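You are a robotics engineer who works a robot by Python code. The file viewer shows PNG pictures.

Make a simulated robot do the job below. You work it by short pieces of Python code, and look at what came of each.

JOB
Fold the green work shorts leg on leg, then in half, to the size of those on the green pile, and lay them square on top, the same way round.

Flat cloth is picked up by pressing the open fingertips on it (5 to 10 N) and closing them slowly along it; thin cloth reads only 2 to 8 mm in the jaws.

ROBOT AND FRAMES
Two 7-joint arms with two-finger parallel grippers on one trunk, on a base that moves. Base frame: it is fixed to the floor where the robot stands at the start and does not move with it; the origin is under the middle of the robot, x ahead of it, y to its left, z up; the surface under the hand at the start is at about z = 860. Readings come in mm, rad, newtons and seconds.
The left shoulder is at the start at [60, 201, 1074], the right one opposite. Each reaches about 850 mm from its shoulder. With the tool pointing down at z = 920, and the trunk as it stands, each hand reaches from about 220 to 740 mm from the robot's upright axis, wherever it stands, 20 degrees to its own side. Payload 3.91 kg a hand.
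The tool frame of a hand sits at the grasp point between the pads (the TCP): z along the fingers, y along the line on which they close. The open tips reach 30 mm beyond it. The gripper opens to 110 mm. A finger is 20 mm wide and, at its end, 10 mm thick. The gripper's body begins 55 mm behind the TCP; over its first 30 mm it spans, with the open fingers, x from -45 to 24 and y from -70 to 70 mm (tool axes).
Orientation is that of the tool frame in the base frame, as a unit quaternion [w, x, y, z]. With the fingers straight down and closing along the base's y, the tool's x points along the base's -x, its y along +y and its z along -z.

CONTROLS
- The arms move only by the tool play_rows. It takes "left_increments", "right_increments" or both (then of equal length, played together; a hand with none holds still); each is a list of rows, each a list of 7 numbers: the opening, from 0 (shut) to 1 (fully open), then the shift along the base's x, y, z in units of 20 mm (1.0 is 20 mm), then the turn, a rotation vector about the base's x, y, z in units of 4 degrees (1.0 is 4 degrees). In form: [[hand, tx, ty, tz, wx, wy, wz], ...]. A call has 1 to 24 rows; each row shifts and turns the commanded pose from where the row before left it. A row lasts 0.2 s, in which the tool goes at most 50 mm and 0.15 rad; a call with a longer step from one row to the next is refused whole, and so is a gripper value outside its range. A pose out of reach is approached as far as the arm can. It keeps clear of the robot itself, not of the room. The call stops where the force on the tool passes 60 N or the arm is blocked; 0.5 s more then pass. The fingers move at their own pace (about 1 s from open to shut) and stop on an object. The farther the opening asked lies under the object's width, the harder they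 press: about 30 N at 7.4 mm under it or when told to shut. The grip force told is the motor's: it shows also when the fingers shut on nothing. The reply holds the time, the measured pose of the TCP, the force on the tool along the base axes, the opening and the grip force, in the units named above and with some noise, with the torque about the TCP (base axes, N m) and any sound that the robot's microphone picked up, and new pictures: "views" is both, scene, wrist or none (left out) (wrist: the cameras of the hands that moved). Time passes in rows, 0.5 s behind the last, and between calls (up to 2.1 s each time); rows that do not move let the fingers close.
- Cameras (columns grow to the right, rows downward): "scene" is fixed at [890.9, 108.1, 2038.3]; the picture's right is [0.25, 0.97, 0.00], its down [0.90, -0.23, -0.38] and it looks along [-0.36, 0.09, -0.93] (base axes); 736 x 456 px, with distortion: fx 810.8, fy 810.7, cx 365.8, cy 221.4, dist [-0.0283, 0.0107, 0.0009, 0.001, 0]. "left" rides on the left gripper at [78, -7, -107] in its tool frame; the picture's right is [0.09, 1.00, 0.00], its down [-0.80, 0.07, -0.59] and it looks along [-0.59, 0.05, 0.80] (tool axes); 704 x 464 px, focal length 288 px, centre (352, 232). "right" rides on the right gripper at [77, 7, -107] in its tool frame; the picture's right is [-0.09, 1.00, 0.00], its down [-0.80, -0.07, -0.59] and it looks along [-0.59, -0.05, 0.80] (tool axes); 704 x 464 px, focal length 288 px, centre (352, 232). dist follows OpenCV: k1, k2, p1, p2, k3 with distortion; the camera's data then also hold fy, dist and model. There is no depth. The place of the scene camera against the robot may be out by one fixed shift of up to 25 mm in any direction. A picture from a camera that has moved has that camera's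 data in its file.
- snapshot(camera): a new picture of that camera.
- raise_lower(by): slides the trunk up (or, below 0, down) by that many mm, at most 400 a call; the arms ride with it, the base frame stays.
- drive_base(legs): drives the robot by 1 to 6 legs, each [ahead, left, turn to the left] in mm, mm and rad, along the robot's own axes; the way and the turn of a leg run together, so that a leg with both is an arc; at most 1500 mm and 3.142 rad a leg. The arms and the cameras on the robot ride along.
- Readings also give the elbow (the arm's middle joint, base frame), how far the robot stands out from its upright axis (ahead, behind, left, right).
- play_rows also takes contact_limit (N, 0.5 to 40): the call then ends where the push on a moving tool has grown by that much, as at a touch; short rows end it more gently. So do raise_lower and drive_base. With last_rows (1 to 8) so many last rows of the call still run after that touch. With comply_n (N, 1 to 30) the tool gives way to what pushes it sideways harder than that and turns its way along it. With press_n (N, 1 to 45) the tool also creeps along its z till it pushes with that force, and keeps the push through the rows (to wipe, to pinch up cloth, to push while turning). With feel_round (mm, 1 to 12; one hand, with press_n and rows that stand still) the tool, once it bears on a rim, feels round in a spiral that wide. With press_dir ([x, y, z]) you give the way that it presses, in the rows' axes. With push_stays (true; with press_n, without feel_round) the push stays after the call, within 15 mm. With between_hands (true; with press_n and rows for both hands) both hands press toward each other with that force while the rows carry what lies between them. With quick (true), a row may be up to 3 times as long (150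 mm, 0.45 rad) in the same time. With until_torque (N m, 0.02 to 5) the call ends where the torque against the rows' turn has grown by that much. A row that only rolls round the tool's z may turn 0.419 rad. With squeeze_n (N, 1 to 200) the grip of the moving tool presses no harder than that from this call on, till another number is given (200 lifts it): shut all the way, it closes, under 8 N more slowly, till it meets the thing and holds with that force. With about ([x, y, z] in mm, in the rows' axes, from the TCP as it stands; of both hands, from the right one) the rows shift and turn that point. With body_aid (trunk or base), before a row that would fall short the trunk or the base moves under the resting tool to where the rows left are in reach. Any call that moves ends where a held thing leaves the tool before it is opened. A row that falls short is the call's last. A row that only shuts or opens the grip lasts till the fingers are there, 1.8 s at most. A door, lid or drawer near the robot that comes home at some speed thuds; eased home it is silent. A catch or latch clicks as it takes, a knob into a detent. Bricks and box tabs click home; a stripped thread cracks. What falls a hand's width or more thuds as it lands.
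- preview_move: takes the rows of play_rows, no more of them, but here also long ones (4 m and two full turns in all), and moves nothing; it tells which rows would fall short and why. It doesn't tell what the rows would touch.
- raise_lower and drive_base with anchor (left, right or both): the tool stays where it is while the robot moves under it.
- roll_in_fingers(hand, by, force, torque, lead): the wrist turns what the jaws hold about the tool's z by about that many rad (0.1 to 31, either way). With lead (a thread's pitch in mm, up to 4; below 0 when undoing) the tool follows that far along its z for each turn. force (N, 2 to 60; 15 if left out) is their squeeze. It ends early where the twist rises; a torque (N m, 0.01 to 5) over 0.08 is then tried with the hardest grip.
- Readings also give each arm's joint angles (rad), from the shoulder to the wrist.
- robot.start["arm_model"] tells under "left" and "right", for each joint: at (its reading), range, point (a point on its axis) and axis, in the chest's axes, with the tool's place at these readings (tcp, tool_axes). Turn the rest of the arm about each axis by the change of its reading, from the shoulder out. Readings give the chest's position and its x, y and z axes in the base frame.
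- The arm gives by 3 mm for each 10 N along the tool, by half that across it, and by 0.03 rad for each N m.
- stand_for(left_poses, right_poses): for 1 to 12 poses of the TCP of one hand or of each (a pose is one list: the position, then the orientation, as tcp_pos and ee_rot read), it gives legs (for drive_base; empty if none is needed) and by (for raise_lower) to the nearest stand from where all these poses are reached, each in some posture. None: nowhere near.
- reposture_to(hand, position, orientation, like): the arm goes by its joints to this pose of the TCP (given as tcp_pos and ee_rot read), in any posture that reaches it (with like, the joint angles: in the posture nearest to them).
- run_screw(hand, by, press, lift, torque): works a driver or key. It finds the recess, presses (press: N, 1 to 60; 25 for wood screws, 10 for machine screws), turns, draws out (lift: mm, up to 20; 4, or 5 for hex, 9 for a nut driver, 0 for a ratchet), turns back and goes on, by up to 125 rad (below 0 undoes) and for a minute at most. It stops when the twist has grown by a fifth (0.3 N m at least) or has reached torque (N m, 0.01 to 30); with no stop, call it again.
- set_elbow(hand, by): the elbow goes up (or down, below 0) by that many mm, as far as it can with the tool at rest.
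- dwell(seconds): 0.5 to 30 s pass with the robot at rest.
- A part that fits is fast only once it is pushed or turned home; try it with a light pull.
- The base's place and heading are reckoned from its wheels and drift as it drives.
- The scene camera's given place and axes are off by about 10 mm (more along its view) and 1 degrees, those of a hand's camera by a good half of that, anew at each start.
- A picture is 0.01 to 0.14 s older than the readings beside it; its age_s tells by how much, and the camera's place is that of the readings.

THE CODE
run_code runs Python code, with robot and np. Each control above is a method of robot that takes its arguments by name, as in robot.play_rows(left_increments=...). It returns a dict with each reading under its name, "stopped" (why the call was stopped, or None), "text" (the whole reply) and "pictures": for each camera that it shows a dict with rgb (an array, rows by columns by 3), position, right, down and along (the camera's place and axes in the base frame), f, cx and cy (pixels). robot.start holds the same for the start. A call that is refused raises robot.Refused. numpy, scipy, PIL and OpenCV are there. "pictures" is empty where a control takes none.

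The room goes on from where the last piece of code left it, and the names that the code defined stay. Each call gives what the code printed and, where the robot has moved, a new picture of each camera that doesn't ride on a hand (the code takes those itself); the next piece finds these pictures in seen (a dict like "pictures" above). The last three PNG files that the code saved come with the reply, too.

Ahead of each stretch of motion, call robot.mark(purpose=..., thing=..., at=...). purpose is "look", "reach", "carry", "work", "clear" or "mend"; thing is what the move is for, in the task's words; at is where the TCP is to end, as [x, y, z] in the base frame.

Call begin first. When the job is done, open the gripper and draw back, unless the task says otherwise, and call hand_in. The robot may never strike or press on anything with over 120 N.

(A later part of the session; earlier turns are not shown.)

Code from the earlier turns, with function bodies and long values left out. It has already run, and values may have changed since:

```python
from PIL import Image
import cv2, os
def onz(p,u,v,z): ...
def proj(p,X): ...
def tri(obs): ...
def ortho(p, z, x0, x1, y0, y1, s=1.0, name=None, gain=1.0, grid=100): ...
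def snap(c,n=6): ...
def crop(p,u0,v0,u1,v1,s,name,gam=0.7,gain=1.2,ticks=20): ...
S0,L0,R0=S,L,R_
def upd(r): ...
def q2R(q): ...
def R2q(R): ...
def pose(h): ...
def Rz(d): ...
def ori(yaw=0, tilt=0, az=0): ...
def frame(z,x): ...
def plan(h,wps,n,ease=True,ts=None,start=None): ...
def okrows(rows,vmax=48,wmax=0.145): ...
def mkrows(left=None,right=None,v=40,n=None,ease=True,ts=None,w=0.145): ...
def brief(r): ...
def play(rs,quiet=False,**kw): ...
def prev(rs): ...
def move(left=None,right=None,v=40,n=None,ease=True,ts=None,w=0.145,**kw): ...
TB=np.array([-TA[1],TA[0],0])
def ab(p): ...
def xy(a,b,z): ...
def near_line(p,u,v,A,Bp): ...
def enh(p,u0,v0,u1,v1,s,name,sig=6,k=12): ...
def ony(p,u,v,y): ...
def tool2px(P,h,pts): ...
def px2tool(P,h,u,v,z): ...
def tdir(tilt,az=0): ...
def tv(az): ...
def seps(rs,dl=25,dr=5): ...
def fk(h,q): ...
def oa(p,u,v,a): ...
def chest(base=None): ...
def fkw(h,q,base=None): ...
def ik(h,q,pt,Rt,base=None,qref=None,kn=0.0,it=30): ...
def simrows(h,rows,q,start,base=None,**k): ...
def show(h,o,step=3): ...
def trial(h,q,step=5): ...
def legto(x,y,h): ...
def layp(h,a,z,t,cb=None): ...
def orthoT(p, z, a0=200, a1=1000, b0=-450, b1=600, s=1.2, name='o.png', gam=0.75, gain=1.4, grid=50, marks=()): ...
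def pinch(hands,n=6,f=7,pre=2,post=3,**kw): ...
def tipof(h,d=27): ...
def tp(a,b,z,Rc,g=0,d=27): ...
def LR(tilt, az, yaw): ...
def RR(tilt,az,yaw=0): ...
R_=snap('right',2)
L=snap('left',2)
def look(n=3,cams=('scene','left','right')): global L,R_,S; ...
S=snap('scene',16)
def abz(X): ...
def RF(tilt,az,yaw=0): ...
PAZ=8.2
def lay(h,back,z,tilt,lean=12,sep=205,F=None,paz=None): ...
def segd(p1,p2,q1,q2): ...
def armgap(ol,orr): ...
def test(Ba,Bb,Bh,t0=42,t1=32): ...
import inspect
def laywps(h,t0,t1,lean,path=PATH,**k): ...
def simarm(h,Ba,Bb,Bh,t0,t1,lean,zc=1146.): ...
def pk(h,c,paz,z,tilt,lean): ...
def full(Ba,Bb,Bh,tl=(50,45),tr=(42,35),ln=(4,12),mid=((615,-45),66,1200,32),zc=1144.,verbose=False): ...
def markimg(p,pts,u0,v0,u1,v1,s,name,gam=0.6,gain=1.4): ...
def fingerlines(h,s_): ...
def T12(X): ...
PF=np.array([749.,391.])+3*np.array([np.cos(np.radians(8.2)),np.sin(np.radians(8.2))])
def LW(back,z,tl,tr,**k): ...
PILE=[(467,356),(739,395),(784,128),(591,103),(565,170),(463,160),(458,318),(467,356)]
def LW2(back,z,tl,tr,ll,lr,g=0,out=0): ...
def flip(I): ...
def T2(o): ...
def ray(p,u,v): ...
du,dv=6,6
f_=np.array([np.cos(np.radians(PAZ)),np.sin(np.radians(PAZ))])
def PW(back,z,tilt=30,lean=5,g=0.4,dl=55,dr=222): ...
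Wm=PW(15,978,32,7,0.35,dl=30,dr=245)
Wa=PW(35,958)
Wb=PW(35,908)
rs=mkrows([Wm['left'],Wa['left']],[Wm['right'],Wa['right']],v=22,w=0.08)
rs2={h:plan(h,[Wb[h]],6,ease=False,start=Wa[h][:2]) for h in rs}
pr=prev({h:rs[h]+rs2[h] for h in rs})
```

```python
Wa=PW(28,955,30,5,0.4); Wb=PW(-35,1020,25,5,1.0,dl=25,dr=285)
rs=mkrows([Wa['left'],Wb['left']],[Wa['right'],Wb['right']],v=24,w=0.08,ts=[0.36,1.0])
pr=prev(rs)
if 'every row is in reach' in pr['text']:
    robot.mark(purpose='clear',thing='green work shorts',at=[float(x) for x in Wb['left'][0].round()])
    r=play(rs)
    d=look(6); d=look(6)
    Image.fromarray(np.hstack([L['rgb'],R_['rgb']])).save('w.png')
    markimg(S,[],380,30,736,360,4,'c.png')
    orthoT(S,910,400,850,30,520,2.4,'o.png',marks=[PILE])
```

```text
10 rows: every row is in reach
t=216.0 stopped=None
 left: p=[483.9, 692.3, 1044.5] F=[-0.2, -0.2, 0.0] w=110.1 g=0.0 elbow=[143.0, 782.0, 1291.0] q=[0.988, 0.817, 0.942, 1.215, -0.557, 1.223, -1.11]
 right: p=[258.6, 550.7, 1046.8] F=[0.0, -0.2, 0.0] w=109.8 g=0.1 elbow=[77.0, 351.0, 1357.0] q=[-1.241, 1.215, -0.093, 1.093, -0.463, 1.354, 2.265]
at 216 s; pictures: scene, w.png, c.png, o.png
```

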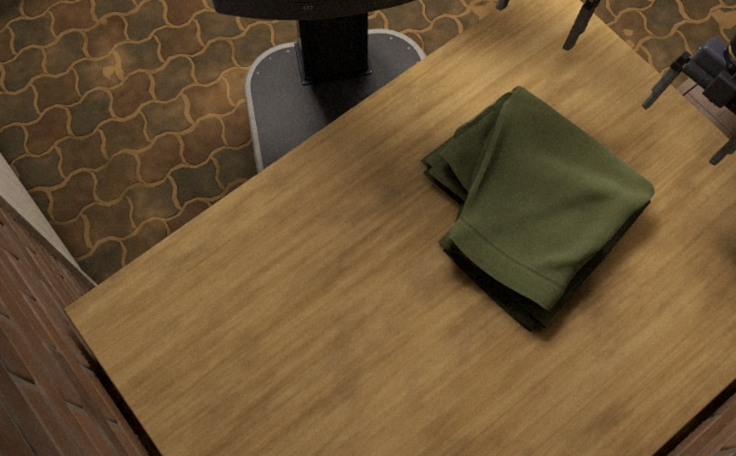

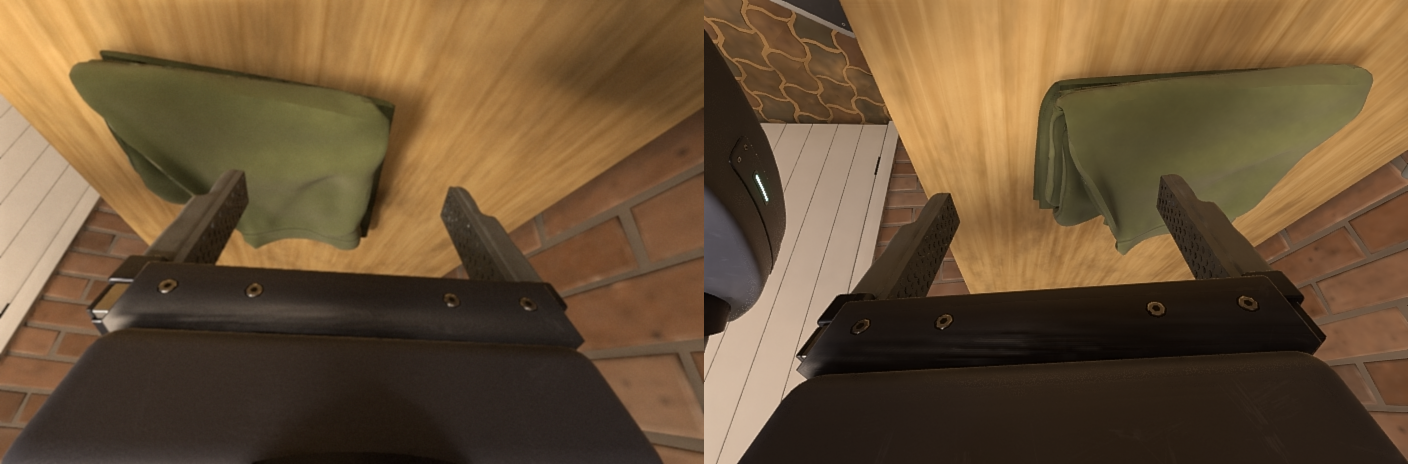

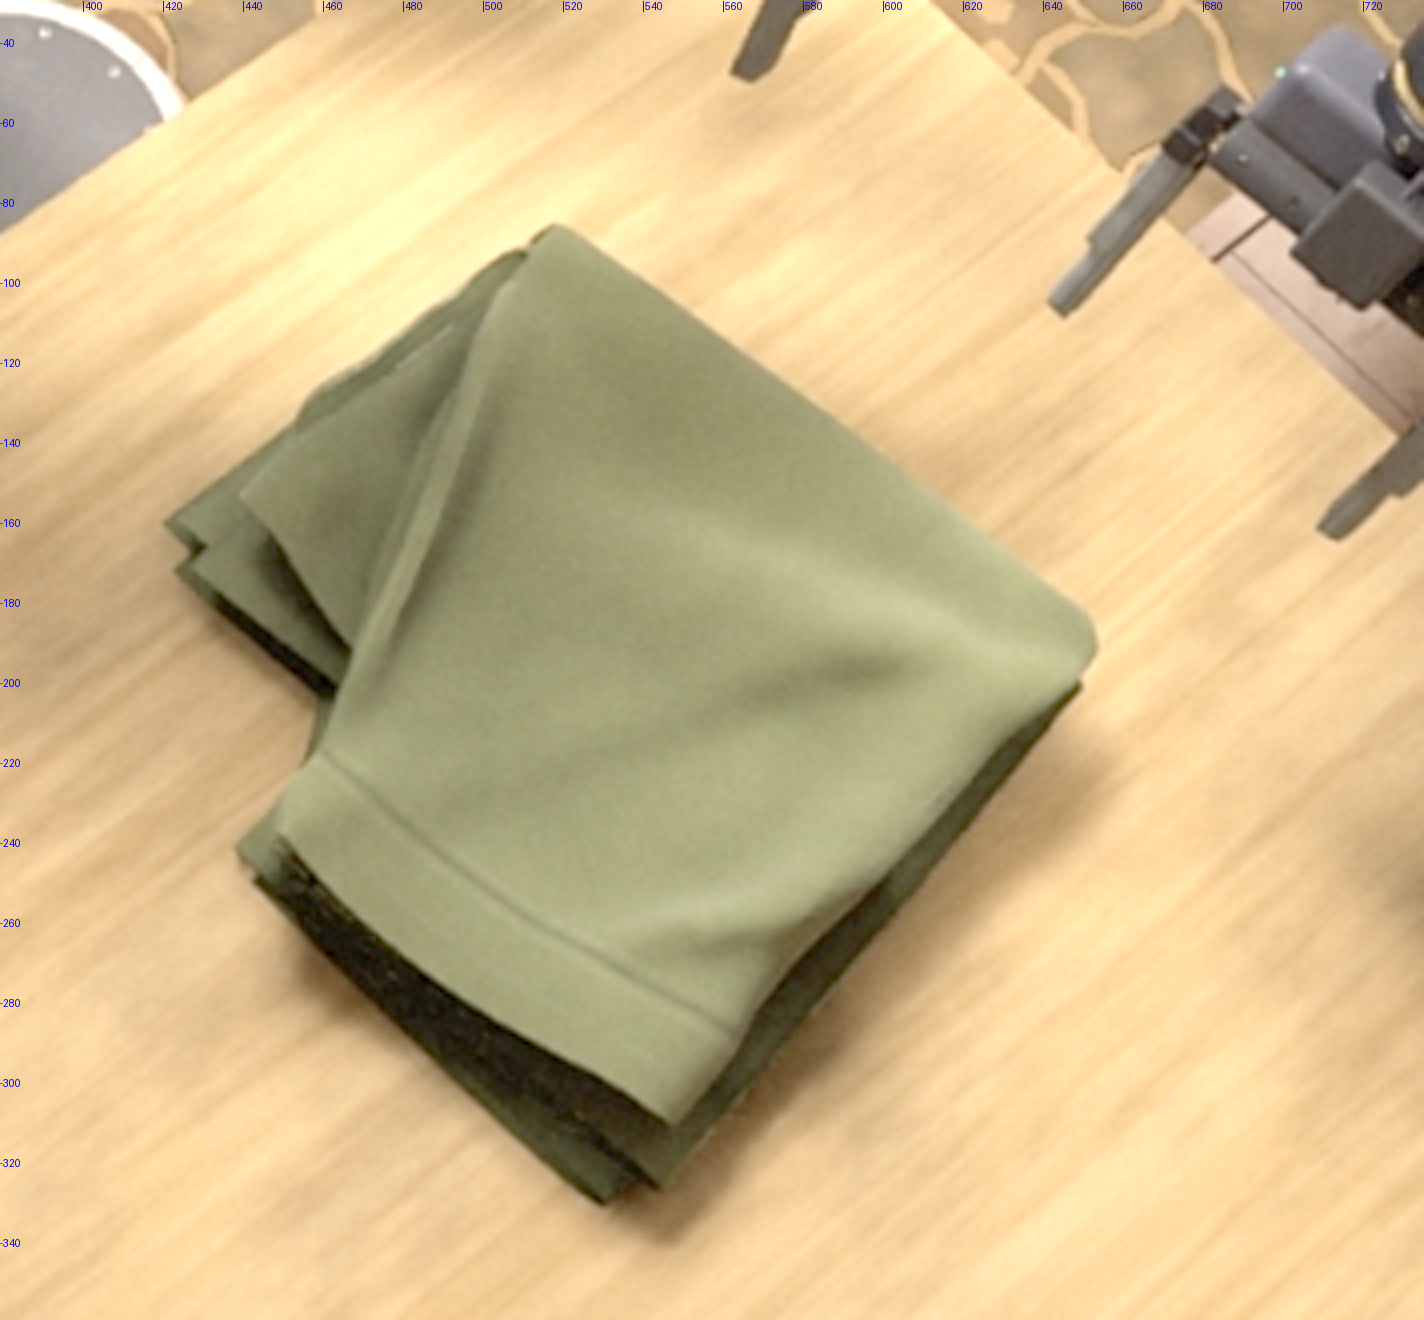

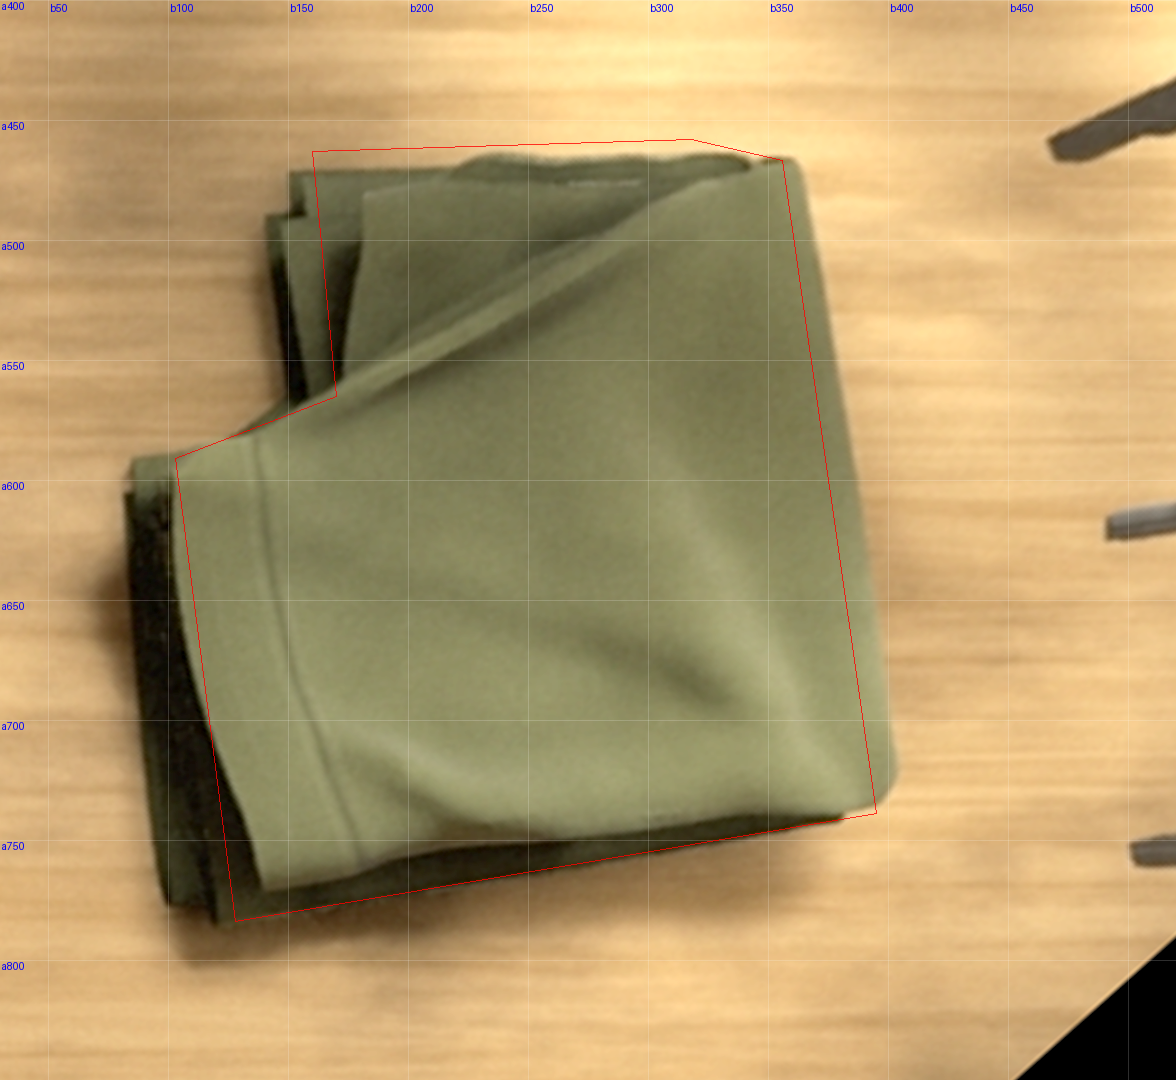

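```python
a=markimg(S0,[],400,70,680,350,3,None); b=markimg(S,[],400,70,680,350,3,None)
I=Image.new('RGB',(a.width*2,a.height)); I.paste(a,(0,0)); I.paste(b,(a.width,0)); I.save('cmp.png')
for nm,o in [('pile F',[(S,649+du,201+dv),(L,395,106)]),('pile waist far',[(S,545+du,327+dv),(L,367,237)]),('our waist far',[(S,547+du,311+dv),(L,358,246)]),
  ('our waist near',[(S,449+du,238+dv),(L,256,248)]),('our waist near R',[(S,449+du,238+dv),(R_,419,253)]),('our fold far',[(S,653+du,193+dv),(L,389,125)]),('our fold near',[(S,517+du,86+dv),(R_,353,100)]),('our fold near L',[(S,517+du,86+dv),(L,70,72)])]:
    print(nm,T2(o))
def green(p):
    x=p['rgb'].astype(float); m=(x[...,1]>x[...,0]*0.98); m[:, :400]=0; m[:70]=0; m[350:]=0; m[:,660:]=0
    from scipy import ndimage as ni
    m=ni.binary_opening(m,iterations=1); l,n=ni.label(m); k=np.argmax(np.bincount(l.ravel())[1:])+1; return ni.binary_fill_holes(l==k)
g0,g1=green(S0),green(S); print(g0.sum(),g1.sum(),(g0&g1).sum()/(g0|g1).sum())
```

```text
pile F (array([752., 390., 892.]), [0.8, 0.8])
pile waist far (array([794., 130., 883.]), [2.5, 2.5])
our waist far (array([779., 140., 907.]), [2.9, 2.9])
our waist near (array([614.,  97., 925.]), [1.1, 1.1])
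our waist near R (array([614.,  97., 927.]), [0.3, 0.3])
our fold far (array([749., 390., 916.]), [0.4, 0.4])
our fold near (array([480., 361., 906.]), [1.1, 1.1])
our fold near L (array([482., 358., 907.]), [2.8, 2.8])
1347 11350 0.0
at 216 s; pictures: cmp.png
```

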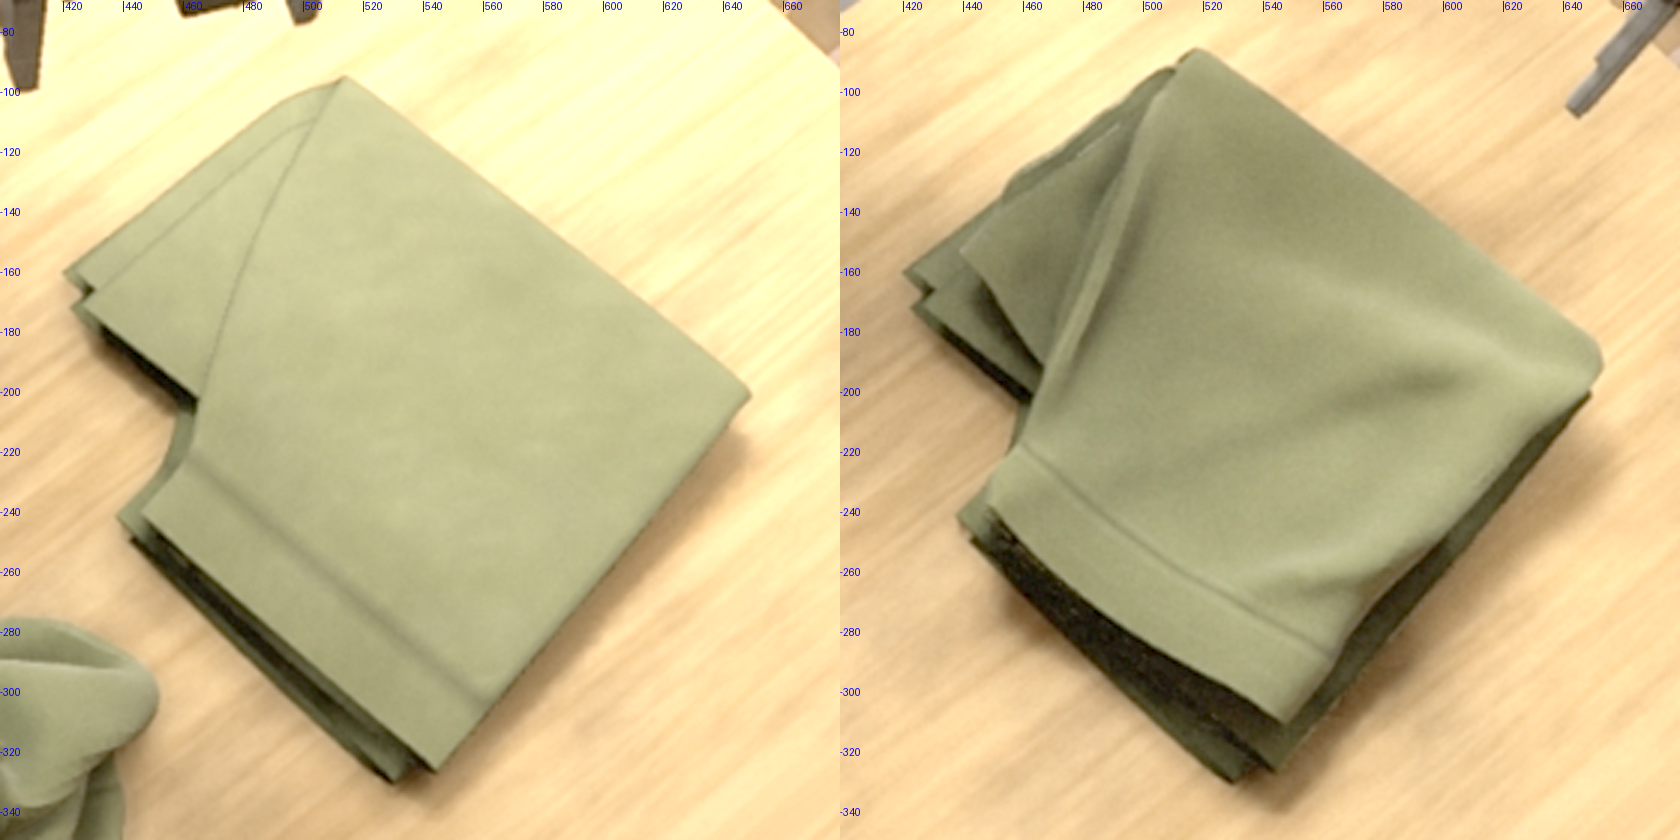

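Request:
hand_in()

```text
Handed in.
```

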